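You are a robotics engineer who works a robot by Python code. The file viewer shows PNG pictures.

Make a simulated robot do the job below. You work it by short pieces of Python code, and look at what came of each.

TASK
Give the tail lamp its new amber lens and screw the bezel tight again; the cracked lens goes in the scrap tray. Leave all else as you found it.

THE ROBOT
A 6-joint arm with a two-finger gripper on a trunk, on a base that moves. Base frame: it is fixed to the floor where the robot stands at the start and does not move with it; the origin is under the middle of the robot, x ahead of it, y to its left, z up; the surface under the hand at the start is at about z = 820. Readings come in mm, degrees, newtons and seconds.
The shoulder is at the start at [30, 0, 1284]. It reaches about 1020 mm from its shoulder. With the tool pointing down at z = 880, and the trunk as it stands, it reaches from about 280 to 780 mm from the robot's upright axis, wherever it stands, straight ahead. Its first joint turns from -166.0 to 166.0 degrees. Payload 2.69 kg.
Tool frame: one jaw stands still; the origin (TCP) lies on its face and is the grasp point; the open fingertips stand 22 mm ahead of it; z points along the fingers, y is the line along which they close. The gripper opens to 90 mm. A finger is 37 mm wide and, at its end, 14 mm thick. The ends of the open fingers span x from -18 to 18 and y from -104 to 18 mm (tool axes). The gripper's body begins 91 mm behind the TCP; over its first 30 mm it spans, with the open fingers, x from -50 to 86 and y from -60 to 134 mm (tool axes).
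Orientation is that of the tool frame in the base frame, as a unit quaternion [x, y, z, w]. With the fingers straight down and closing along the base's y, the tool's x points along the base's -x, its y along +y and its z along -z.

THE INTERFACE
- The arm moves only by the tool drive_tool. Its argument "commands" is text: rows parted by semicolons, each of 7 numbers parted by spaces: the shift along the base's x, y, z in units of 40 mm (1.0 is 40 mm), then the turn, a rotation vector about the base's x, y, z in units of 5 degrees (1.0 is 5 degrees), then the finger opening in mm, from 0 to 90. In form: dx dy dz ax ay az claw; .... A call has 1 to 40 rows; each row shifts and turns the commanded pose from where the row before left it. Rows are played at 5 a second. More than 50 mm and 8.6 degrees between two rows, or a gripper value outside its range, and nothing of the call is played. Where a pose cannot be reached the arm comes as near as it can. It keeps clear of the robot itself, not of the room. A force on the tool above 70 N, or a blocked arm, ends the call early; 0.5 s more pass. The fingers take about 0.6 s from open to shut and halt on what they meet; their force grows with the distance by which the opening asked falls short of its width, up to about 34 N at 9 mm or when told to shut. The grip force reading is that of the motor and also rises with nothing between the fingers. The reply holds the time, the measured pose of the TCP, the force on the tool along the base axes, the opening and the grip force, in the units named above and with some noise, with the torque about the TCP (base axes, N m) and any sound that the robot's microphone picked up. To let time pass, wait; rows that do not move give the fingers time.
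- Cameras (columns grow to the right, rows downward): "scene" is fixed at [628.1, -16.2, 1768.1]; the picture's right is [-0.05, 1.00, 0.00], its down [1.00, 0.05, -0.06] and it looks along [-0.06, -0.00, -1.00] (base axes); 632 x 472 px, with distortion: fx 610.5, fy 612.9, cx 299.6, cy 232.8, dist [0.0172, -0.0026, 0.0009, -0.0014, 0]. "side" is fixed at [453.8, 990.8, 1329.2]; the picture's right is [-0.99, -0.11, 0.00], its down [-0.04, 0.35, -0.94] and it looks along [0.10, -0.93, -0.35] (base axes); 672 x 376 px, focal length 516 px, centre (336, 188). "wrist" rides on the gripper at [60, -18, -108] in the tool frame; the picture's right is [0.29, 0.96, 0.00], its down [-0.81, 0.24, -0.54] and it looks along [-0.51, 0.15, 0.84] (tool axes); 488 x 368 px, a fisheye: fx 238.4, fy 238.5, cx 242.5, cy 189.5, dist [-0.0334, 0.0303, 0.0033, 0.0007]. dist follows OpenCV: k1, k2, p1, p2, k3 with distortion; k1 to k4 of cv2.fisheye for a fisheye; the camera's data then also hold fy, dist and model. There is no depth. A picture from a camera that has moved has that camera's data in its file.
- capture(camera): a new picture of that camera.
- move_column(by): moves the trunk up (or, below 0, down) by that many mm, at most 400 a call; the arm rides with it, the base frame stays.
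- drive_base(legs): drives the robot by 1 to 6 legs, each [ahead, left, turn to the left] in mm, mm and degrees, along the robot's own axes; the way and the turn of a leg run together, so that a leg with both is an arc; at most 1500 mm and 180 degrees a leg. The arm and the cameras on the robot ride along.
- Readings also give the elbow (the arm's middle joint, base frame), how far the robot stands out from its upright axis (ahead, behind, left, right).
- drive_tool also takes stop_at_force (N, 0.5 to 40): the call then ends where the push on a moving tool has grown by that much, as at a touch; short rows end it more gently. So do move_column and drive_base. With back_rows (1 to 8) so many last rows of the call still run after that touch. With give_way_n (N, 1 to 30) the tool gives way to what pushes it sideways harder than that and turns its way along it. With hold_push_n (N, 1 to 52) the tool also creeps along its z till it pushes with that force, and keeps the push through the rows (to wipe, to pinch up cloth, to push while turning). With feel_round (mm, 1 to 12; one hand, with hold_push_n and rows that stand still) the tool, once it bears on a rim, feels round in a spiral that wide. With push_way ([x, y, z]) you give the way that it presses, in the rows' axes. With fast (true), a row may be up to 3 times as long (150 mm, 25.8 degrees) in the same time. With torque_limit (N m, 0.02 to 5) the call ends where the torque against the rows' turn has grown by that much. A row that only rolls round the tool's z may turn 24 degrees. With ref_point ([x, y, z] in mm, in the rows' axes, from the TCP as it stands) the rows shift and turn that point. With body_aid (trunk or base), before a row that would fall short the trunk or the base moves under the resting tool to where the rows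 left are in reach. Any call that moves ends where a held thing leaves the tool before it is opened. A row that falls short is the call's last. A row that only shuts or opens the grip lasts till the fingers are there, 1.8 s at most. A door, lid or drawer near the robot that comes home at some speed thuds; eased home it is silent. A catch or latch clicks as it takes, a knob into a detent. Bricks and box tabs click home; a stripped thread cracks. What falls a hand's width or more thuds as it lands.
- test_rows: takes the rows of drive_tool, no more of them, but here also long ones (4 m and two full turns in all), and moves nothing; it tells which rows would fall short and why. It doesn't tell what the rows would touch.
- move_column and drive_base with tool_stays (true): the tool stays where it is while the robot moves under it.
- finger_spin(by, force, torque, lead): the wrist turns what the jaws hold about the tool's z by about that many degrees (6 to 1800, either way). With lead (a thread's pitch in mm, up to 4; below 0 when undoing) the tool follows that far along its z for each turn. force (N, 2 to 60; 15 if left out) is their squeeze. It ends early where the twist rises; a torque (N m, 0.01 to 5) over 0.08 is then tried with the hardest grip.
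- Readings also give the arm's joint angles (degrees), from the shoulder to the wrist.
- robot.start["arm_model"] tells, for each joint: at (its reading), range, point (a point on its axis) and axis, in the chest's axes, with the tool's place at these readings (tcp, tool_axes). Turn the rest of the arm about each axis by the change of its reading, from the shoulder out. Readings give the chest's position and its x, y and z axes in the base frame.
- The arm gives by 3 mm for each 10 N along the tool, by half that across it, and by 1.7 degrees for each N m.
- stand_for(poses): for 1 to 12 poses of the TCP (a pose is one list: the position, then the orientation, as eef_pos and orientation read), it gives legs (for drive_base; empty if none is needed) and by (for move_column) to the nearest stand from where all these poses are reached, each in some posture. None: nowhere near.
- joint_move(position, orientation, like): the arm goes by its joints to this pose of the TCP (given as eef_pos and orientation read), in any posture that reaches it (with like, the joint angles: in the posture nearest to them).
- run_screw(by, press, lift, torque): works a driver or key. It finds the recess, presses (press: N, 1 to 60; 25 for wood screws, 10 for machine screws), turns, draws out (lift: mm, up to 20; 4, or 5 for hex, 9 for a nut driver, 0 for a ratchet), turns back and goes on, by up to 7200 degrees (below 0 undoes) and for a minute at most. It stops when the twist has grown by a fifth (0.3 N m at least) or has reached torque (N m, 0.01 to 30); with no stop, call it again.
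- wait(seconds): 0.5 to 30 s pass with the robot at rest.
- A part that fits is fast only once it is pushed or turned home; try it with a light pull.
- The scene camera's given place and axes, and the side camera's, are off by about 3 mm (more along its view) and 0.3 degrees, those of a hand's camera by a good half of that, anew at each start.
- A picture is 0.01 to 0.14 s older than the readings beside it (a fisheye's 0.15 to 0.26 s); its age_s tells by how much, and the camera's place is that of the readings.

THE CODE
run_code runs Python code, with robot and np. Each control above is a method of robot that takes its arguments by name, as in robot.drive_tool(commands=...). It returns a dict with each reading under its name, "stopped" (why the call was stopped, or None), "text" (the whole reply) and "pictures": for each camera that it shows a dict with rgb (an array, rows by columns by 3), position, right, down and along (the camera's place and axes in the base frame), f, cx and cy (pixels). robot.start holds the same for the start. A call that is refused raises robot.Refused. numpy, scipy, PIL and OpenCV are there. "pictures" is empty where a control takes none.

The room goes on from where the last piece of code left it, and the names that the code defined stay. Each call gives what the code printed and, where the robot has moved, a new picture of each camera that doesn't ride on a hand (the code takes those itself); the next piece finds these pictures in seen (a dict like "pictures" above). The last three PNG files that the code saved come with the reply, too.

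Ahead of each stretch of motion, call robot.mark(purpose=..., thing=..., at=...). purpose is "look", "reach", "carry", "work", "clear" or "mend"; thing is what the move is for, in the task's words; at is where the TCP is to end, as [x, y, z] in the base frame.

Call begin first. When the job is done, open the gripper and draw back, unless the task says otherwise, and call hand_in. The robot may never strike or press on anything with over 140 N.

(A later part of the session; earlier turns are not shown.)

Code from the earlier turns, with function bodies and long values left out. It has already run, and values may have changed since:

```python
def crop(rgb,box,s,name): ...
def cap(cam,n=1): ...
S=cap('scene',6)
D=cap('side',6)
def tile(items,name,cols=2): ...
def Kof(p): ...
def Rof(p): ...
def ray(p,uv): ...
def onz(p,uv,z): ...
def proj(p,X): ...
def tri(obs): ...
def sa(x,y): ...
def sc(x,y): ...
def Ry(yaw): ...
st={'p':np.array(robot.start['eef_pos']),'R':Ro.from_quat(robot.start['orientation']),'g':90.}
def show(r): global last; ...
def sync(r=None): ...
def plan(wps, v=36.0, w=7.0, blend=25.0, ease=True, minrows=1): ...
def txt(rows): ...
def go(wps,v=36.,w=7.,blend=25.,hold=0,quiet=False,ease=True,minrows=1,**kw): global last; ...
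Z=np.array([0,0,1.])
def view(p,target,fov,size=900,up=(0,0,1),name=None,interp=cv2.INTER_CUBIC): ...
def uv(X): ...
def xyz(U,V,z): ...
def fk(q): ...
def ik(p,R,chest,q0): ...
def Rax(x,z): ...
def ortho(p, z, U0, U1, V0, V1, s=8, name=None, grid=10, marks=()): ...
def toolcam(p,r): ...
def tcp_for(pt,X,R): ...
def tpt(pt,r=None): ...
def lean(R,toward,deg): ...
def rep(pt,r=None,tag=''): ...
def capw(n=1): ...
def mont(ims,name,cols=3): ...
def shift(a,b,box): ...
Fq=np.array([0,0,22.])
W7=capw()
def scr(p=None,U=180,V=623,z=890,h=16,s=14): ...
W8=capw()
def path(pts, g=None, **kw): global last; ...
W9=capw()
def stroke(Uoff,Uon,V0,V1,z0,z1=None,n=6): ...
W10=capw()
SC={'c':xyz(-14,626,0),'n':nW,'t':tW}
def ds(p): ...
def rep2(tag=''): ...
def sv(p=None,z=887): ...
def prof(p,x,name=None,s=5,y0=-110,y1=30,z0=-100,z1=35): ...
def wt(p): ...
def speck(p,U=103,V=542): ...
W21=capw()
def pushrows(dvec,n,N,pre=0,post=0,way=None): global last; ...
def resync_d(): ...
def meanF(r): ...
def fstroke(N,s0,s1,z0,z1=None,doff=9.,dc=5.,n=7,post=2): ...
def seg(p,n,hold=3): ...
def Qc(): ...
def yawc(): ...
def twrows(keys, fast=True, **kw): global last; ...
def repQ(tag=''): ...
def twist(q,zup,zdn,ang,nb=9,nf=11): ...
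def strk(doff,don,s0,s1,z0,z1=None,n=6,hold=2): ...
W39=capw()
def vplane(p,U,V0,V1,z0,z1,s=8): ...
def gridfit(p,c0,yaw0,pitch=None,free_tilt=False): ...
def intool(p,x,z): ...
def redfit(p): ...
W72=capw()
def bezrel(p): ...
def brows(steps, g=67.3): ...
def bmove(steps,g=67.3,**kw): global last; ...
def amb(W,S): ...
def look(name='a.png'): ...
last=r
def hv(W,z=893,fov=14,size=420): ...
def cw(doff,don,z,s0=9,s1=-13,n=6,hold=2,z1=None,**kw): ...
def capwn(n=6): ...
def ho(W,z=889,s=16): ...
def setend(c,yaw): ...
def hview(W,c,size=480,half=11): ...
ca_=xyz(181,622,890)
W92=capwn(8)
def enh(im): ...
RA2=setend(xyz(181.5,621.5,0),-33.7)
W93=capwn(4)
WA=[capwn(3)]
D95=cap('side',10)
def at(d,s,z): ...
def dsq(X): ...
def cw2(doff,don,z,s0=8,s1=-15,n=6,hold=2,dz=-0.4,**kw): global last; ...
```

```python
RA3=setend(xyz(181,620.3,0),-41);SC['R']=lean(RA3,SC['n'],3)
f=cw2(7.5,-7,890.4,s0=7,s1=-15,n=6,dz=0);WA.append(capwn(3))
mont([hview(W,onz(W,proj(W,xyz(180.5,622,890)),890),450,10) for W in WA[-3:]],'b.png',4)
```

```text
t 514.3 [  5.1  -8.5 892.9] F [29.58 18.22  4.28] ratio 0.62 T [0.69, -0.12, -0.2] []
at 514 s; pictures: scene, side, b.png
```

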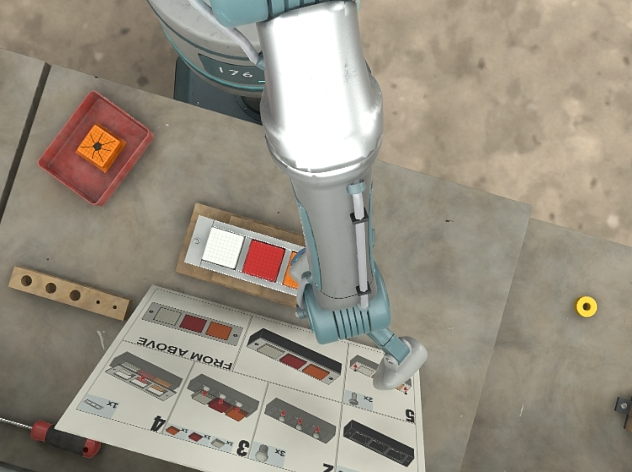

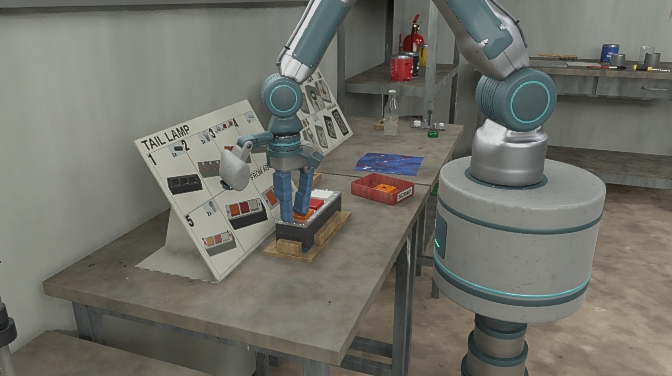

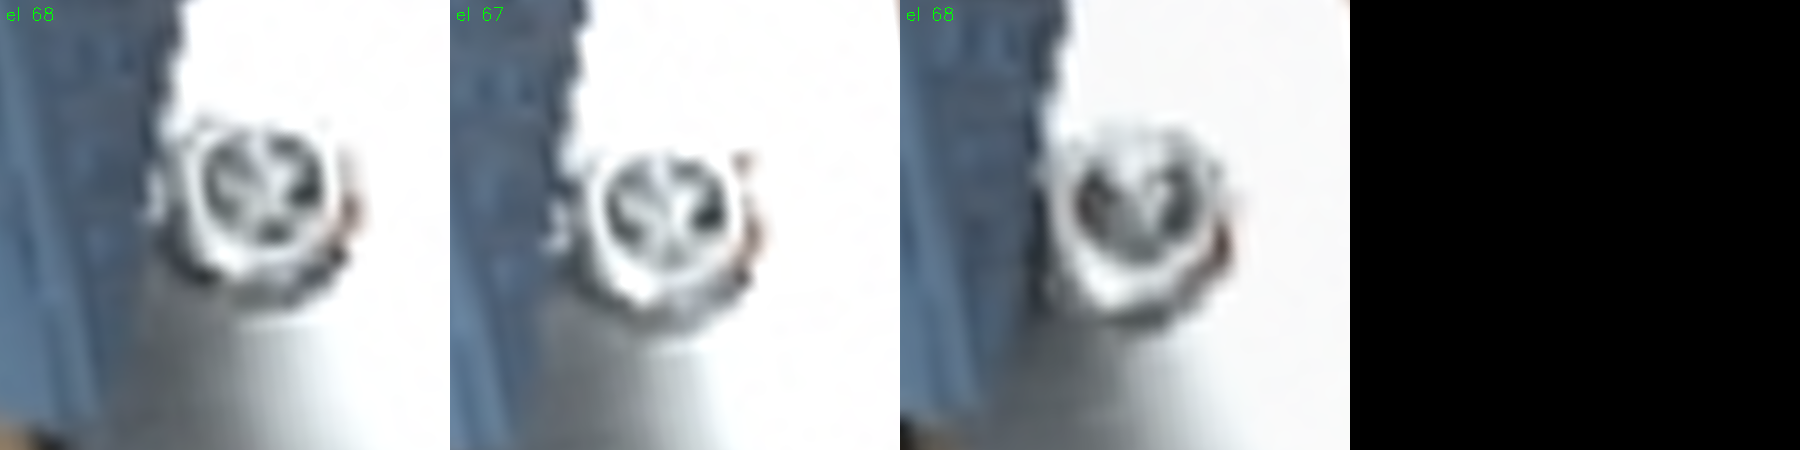

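```python
f=cw2(7.5,-12,890.0,s0=5,s1=-17,n=6,dz=-0.8);WA.append(capwn(3))
mont([hview(W,onz(W,proj(W,xyz(180.5,622,890)),890),450,10) for W in WA[-3:]],'b.png',4)
D96=cap('side',6);crop(D96['rgb'],(262,170,352,265),9,'c.png')
```

```text
t 517.6 [  4.4  -7.3 893.3] F [44.62 28.88  8.2 ] ratio 0.65 T [1.09, -0.11, -0.24] []
at 518 s; pictures: scene, side, b.png, c.png
```

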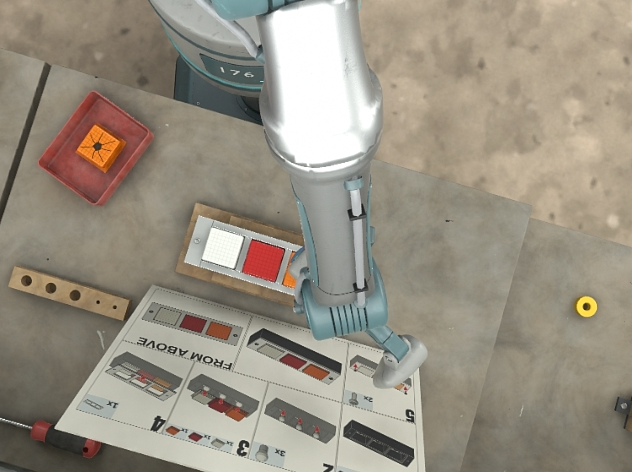

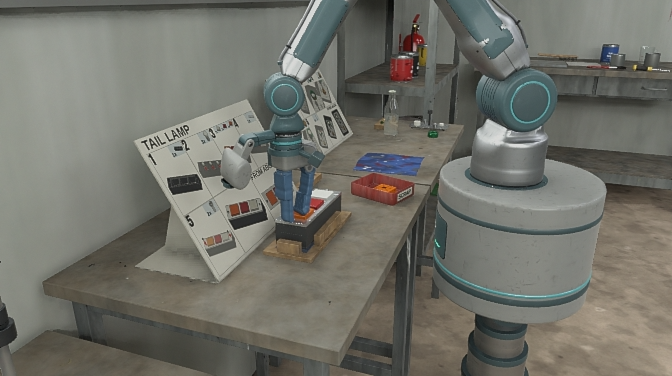

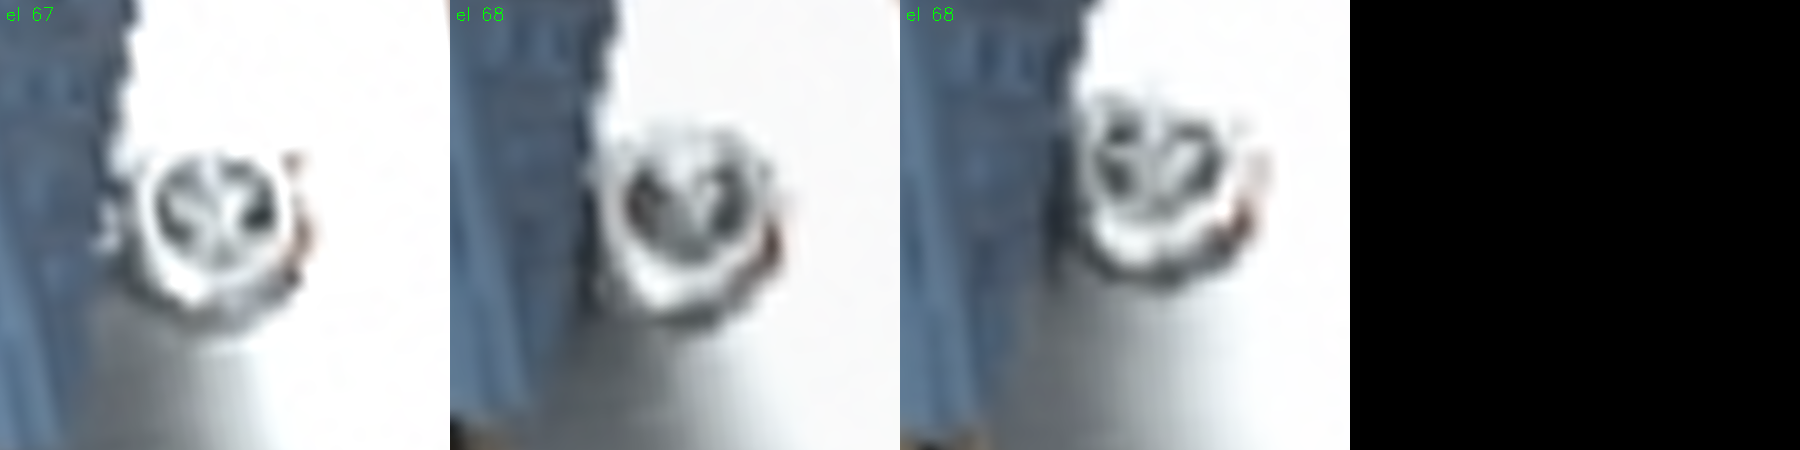

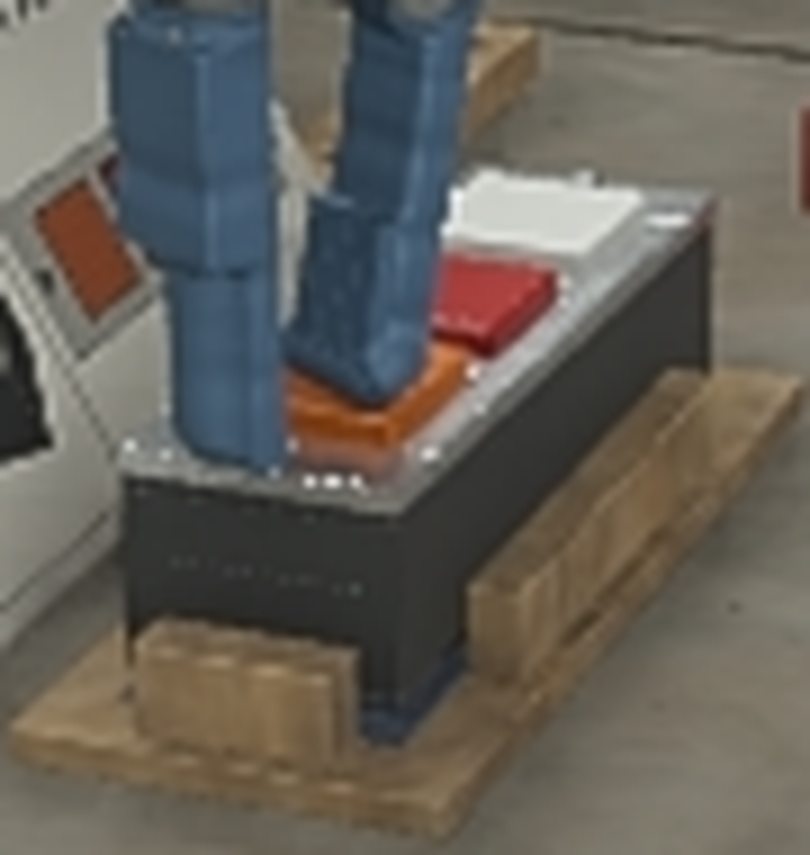

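```python
robot.mark(purpose='clear',thing='bezel screw at the amber end',at=[float(x) for x in at(10,-9,897)])
r=path([(at(4,-9,890.3),4),(at(10,-9,897),2),(at(10,-9,897),2)]);print(dsq(tpt(Fq)),meanF(r))
W97=capwn(8)
for W in (W7,W8,W9,W10,W93,W97): print(uv(W['position']),proj(W,xyz(-13,622,890)))
mont([ortho(W,888,-36,4,580,662,8) for W in (W7,W8,W9,W10,W93,W97)],'a.png',6)
crop(W97['rgb'],(0,0,488,368),2.5,'b.png')
```

```text
[ 10.4  -4.7 895.4] [-0.2  -0.07 -0.1 ]
[ 170.4  577.7 1024.9] [ 2.39 85.96]
[ 166.9  556.1 1021.2] [  2.06 112.41]
[ 171.   539.6 1020.5] [  3.31 132.08]
[ 170.6  528.4 1021.9] [  7.27 142.99]
[ 199.2  550.9 1032.7] [ 29.57 183.26]
[ 206.   570.9 1026.1] [ 39.66 189.37]
at 519 s; pictures: scene, side, a.png, b.png
```

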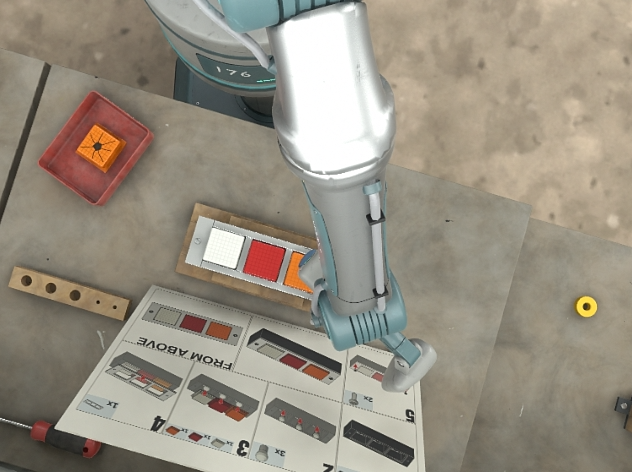

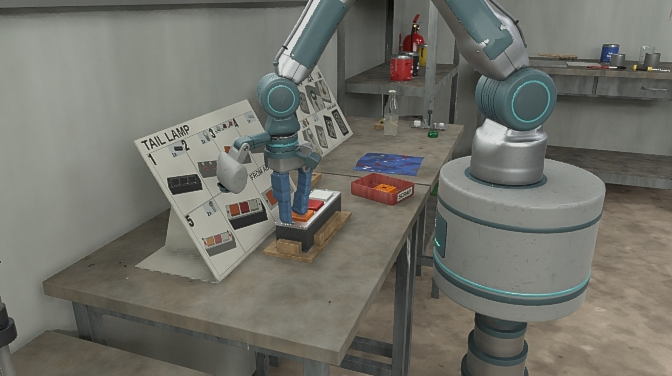

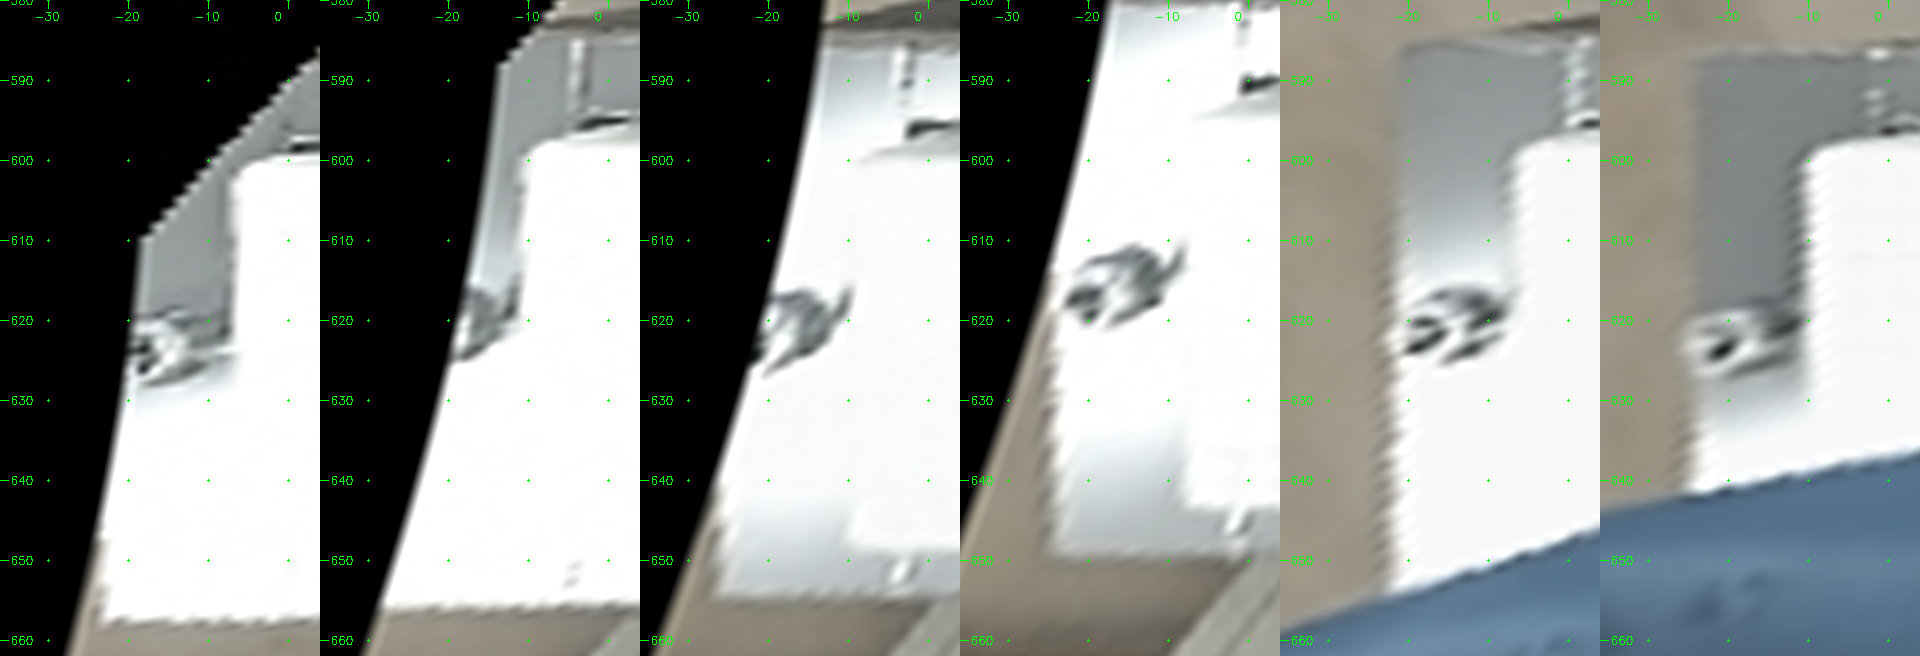

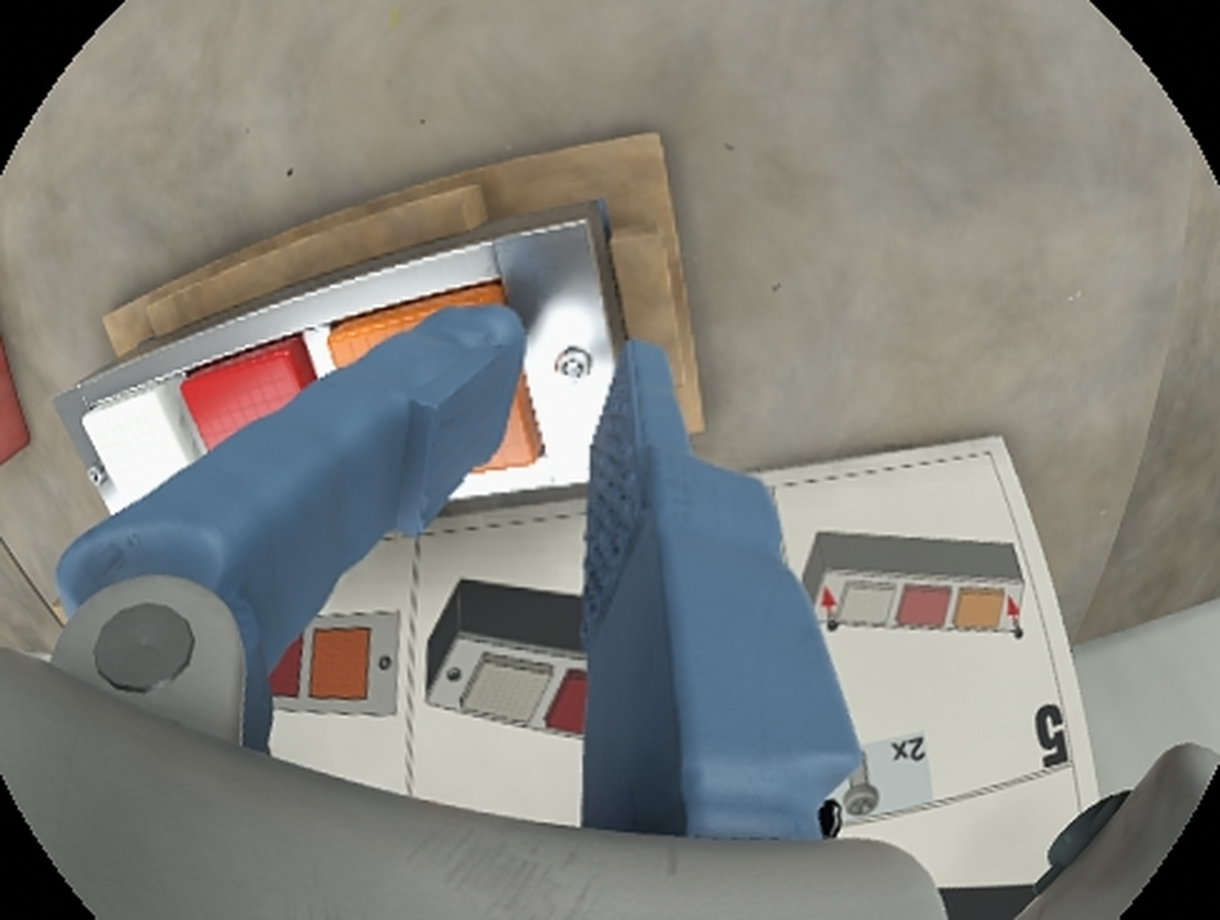

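```python
RE=Ry(-30)
pe=tcp_for(Fq,xyz(215,545,910),RE)
robot.mark(purpose='clear',thing='tail lamp',at=[float(x) for x in tcp_for(Fq,xyz(230,500,1020),RE)])
r=go([(st['p']+Z*11,st['R'],22),(pe,RE,70)],v=20,blend=6,hold=3)
W98=capwn(8);S98=cap('scene',16);D98=cap('side',16)
print(uv(W98['position']))
c=onz(W98,proj(W98,xyz(180,620,889)),889)
mont([ortho(W98,888,160,198,578,662,11),ortho(W97,888,160,198,578,662,11),ortho(S98,890,160,198,574,658,11),ortho(S,890,160,198,574,658,11)],'a.png',4)
mont([hview(W98,c,600,12),hview(W92,xyz(-16.8,624,889),600,12),hview(W72,xyz(179,624.6,909.3),600,12)],'b.png',3)
tile([(D['rgb'],(262,170,352,265),9),(D98['rgb'],(262,170,352,265),9)],'c.png')
```

```text
t 521.6 pos [579.6, 82.0, 931.9] rot [-29.9   0.1  -0.1] F [-0.1, -0.2, -0.7] T [0.02, 0.01, 0.0] w 70.5 gf 0.0 J [-27.4, 25.8, 0.0, 125.9, -0.2, 28.3, 57.1] stop None
   >> mean force: [-0.03, -0.02, -0.24] | joints allow a turn about the tool's z of: [110.0, -230.0]
[ 216.7  481.3 1040. ]
at 522 s; pictures: scene, side, a.png, b.png, c.png
```

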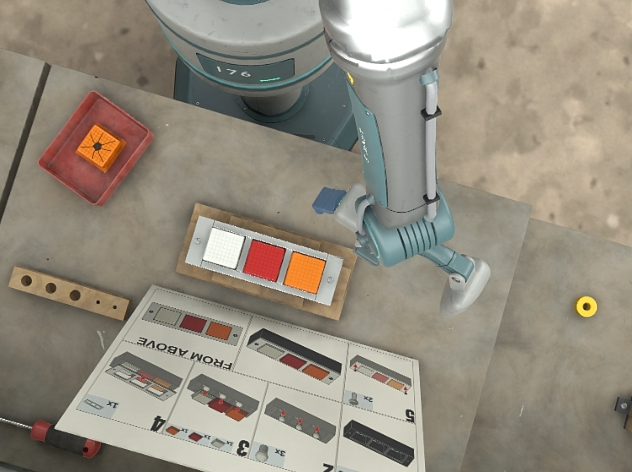

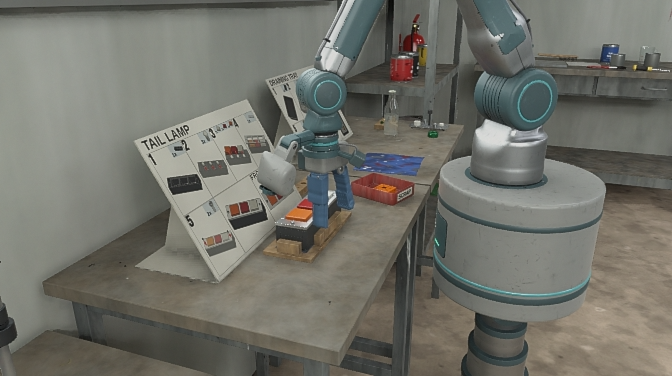

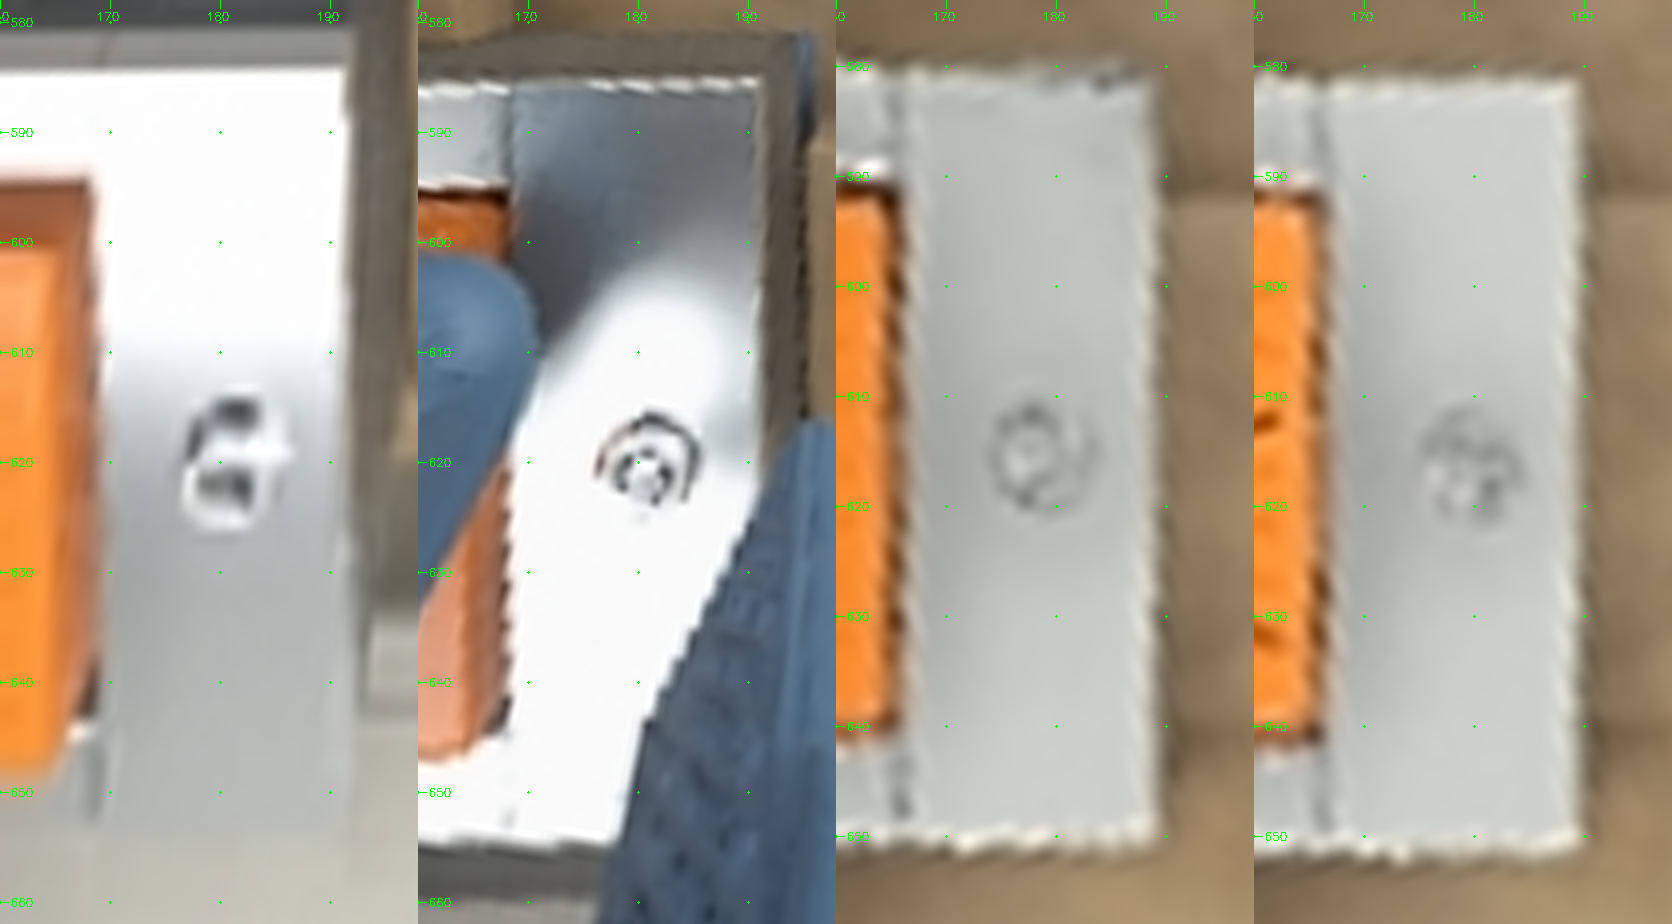

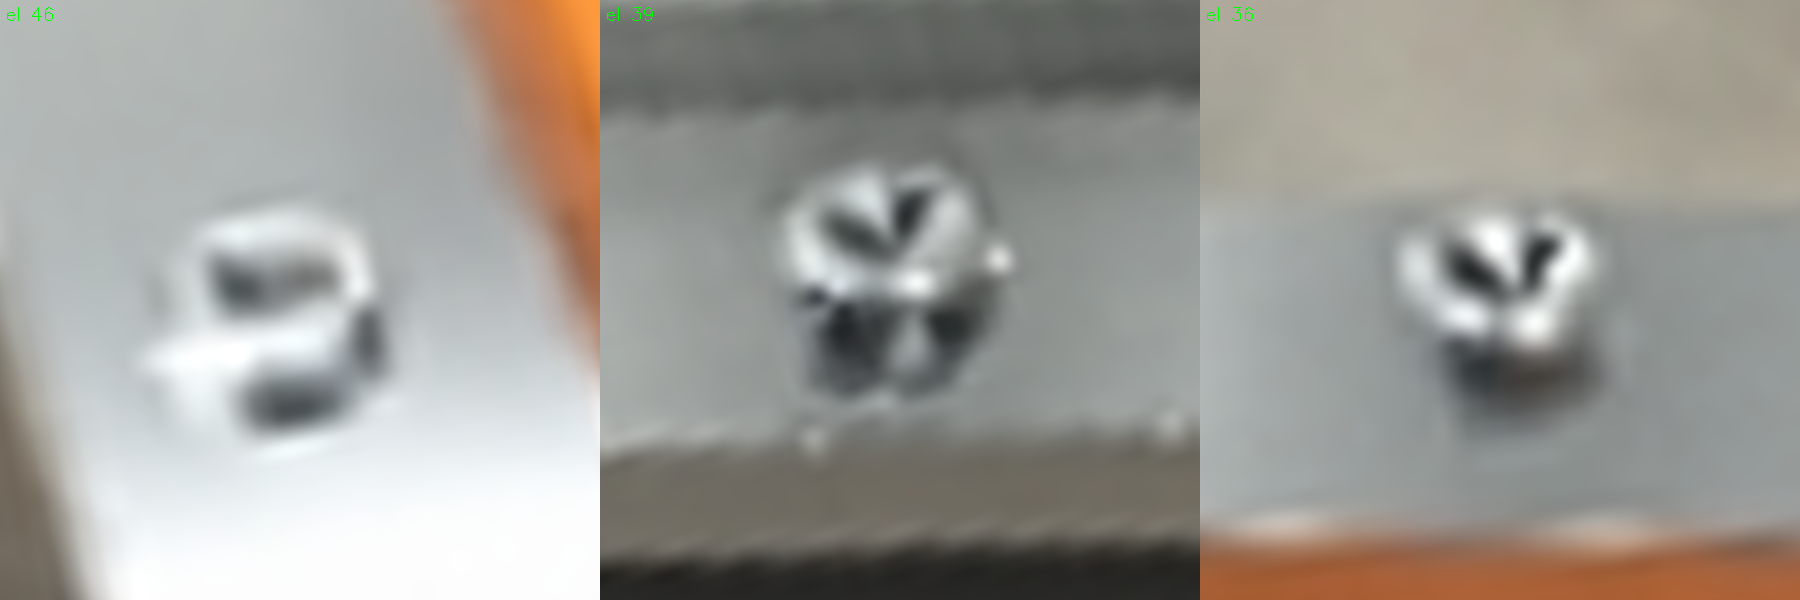

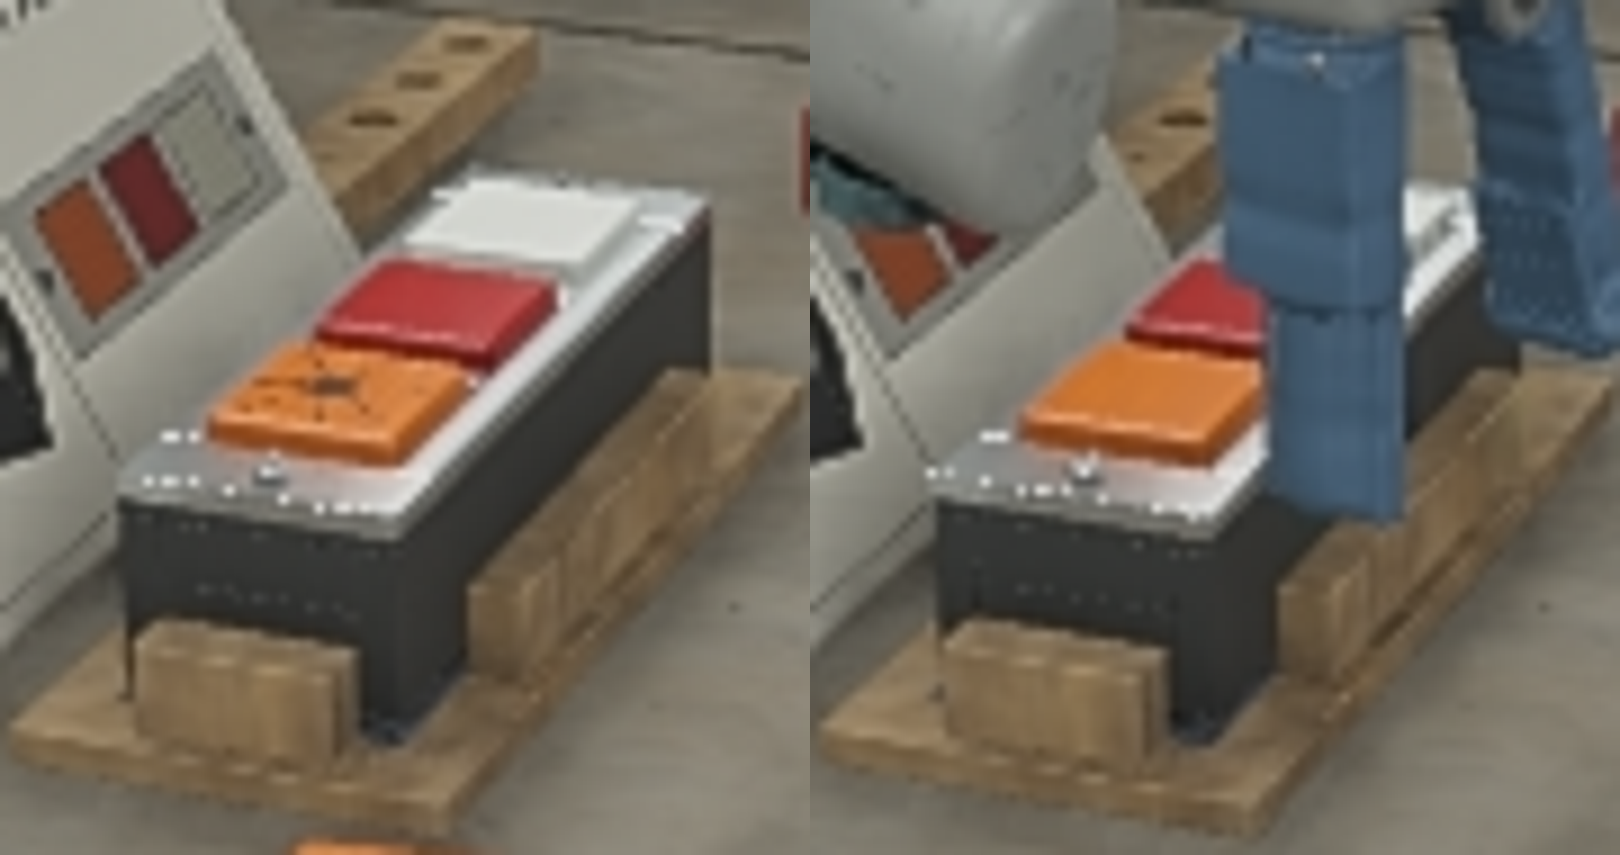

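```python
r=go([(tcp_for(Fq,xyz(235,520,1020),RE),RE,85)],v=28,hold=1)
S99=cap('scene',6);D99=cap('side',8)
tile([(S['rgb'],(0,60,440,472),2),(S99['rgb'],(0,60,440,472),2)],'a.png')
tile([(D['rgb'],(250,160,430,290),5),(D99['rgb'],(250,160,430,290),5)],'b.png')
for n,b in (('block',(5,260,135,325)),('sheet',(120,300,400,450)),('driver',(0,410,110,465))): print(n,shift(S,S99,b))
```

```text
t 523.6 pos [557.7, 108.4, 1040.6] rot [-29.9  -0.   -0.4] F [0.1, -0.1, -0.5] T [0.01, -0.01, -0.01] w 84.6 gf 0.1 J [-32.1, 12.9, 0.0, 122.8, -0.4, 44.3, 62.0] stop None
   >> joints allow a turn about the tool's z of: [110.0, -230.0]
block (array([-0.01,  0.02], dtype=float32), 0.997)
sheet (array([ 0.  , -0.01], dtype=float32), 0.996)
driver (array([-0.05,  0.06], dtype=float32), 1.0)
at 524 s; pictures: scene, side, a.png, b.png
```

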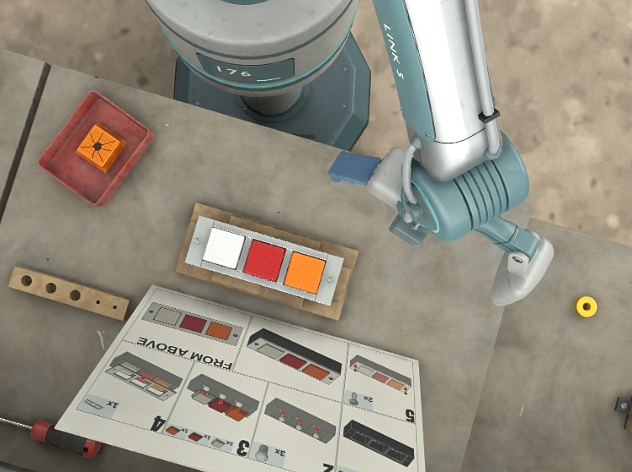

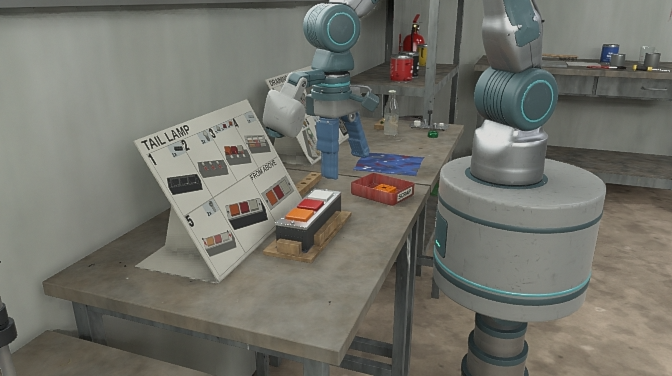

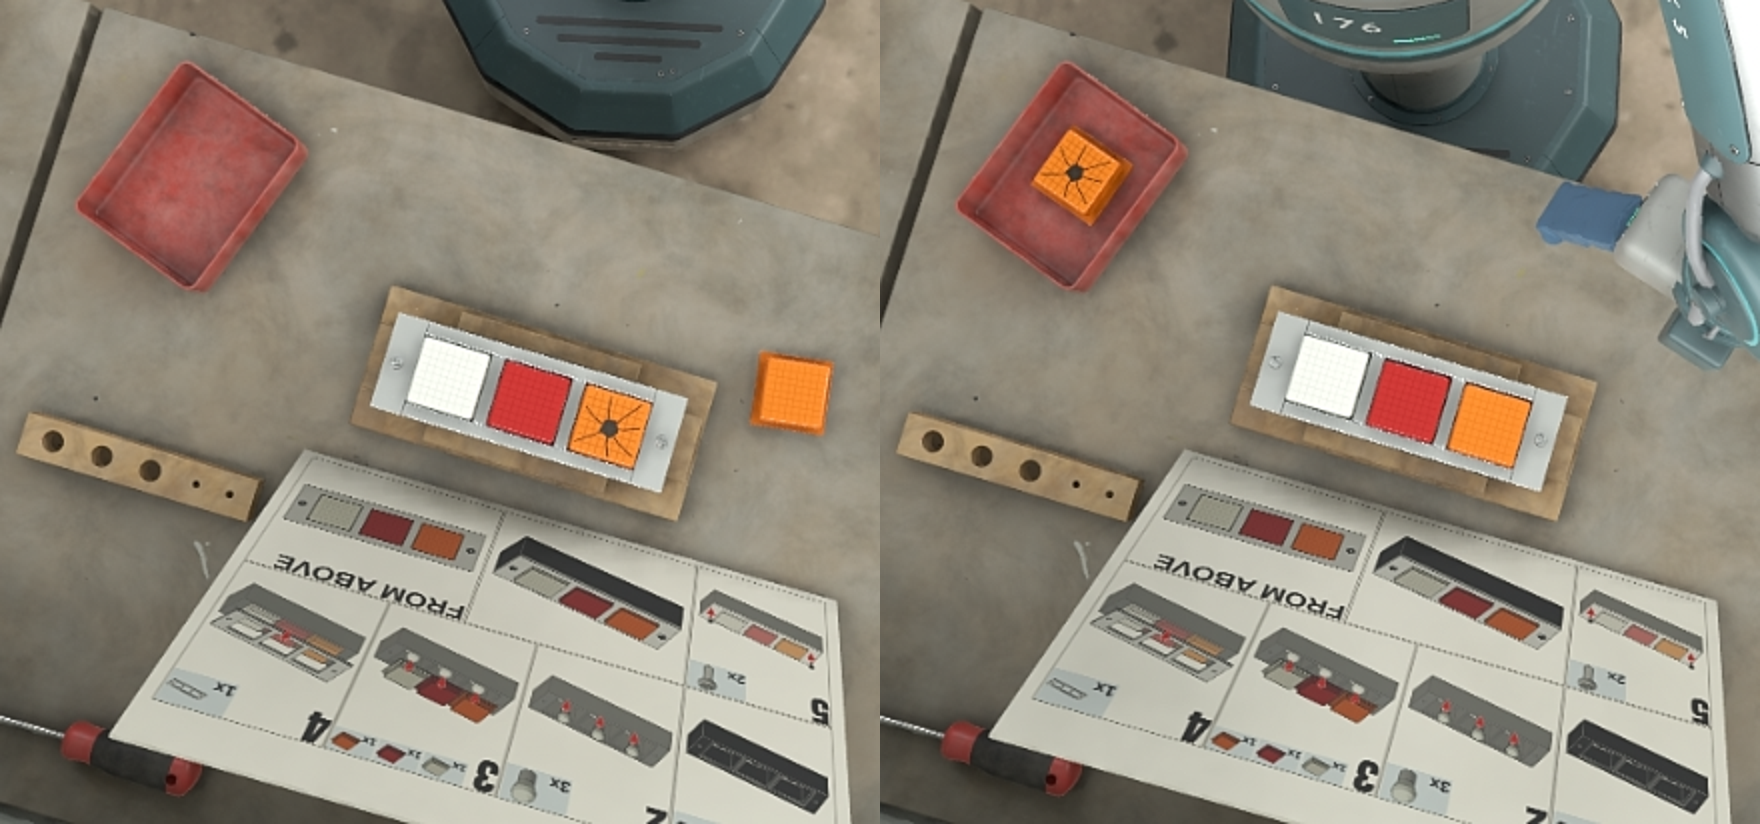

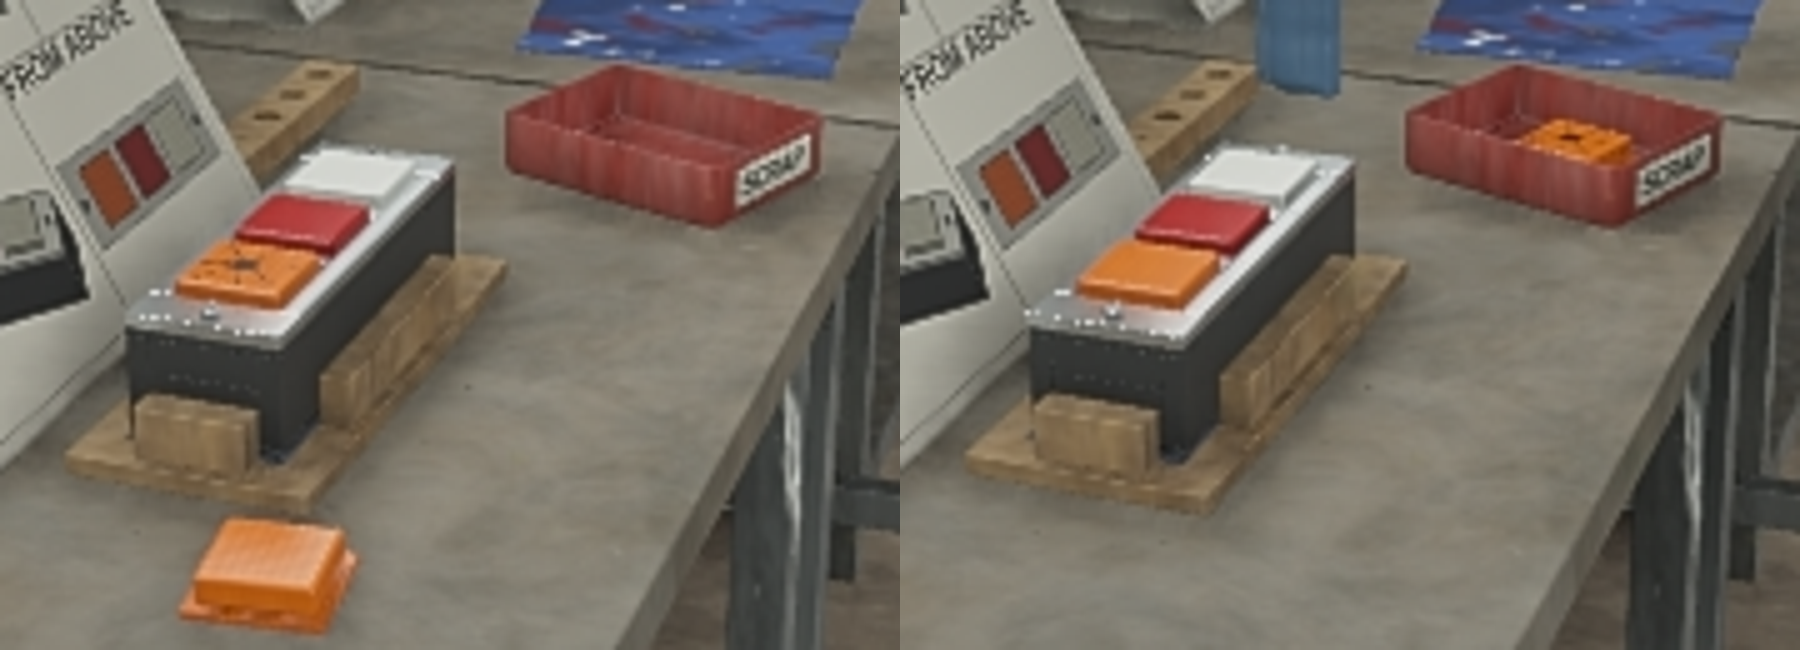

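Request:
hand_in()

```text
Handed in.
```

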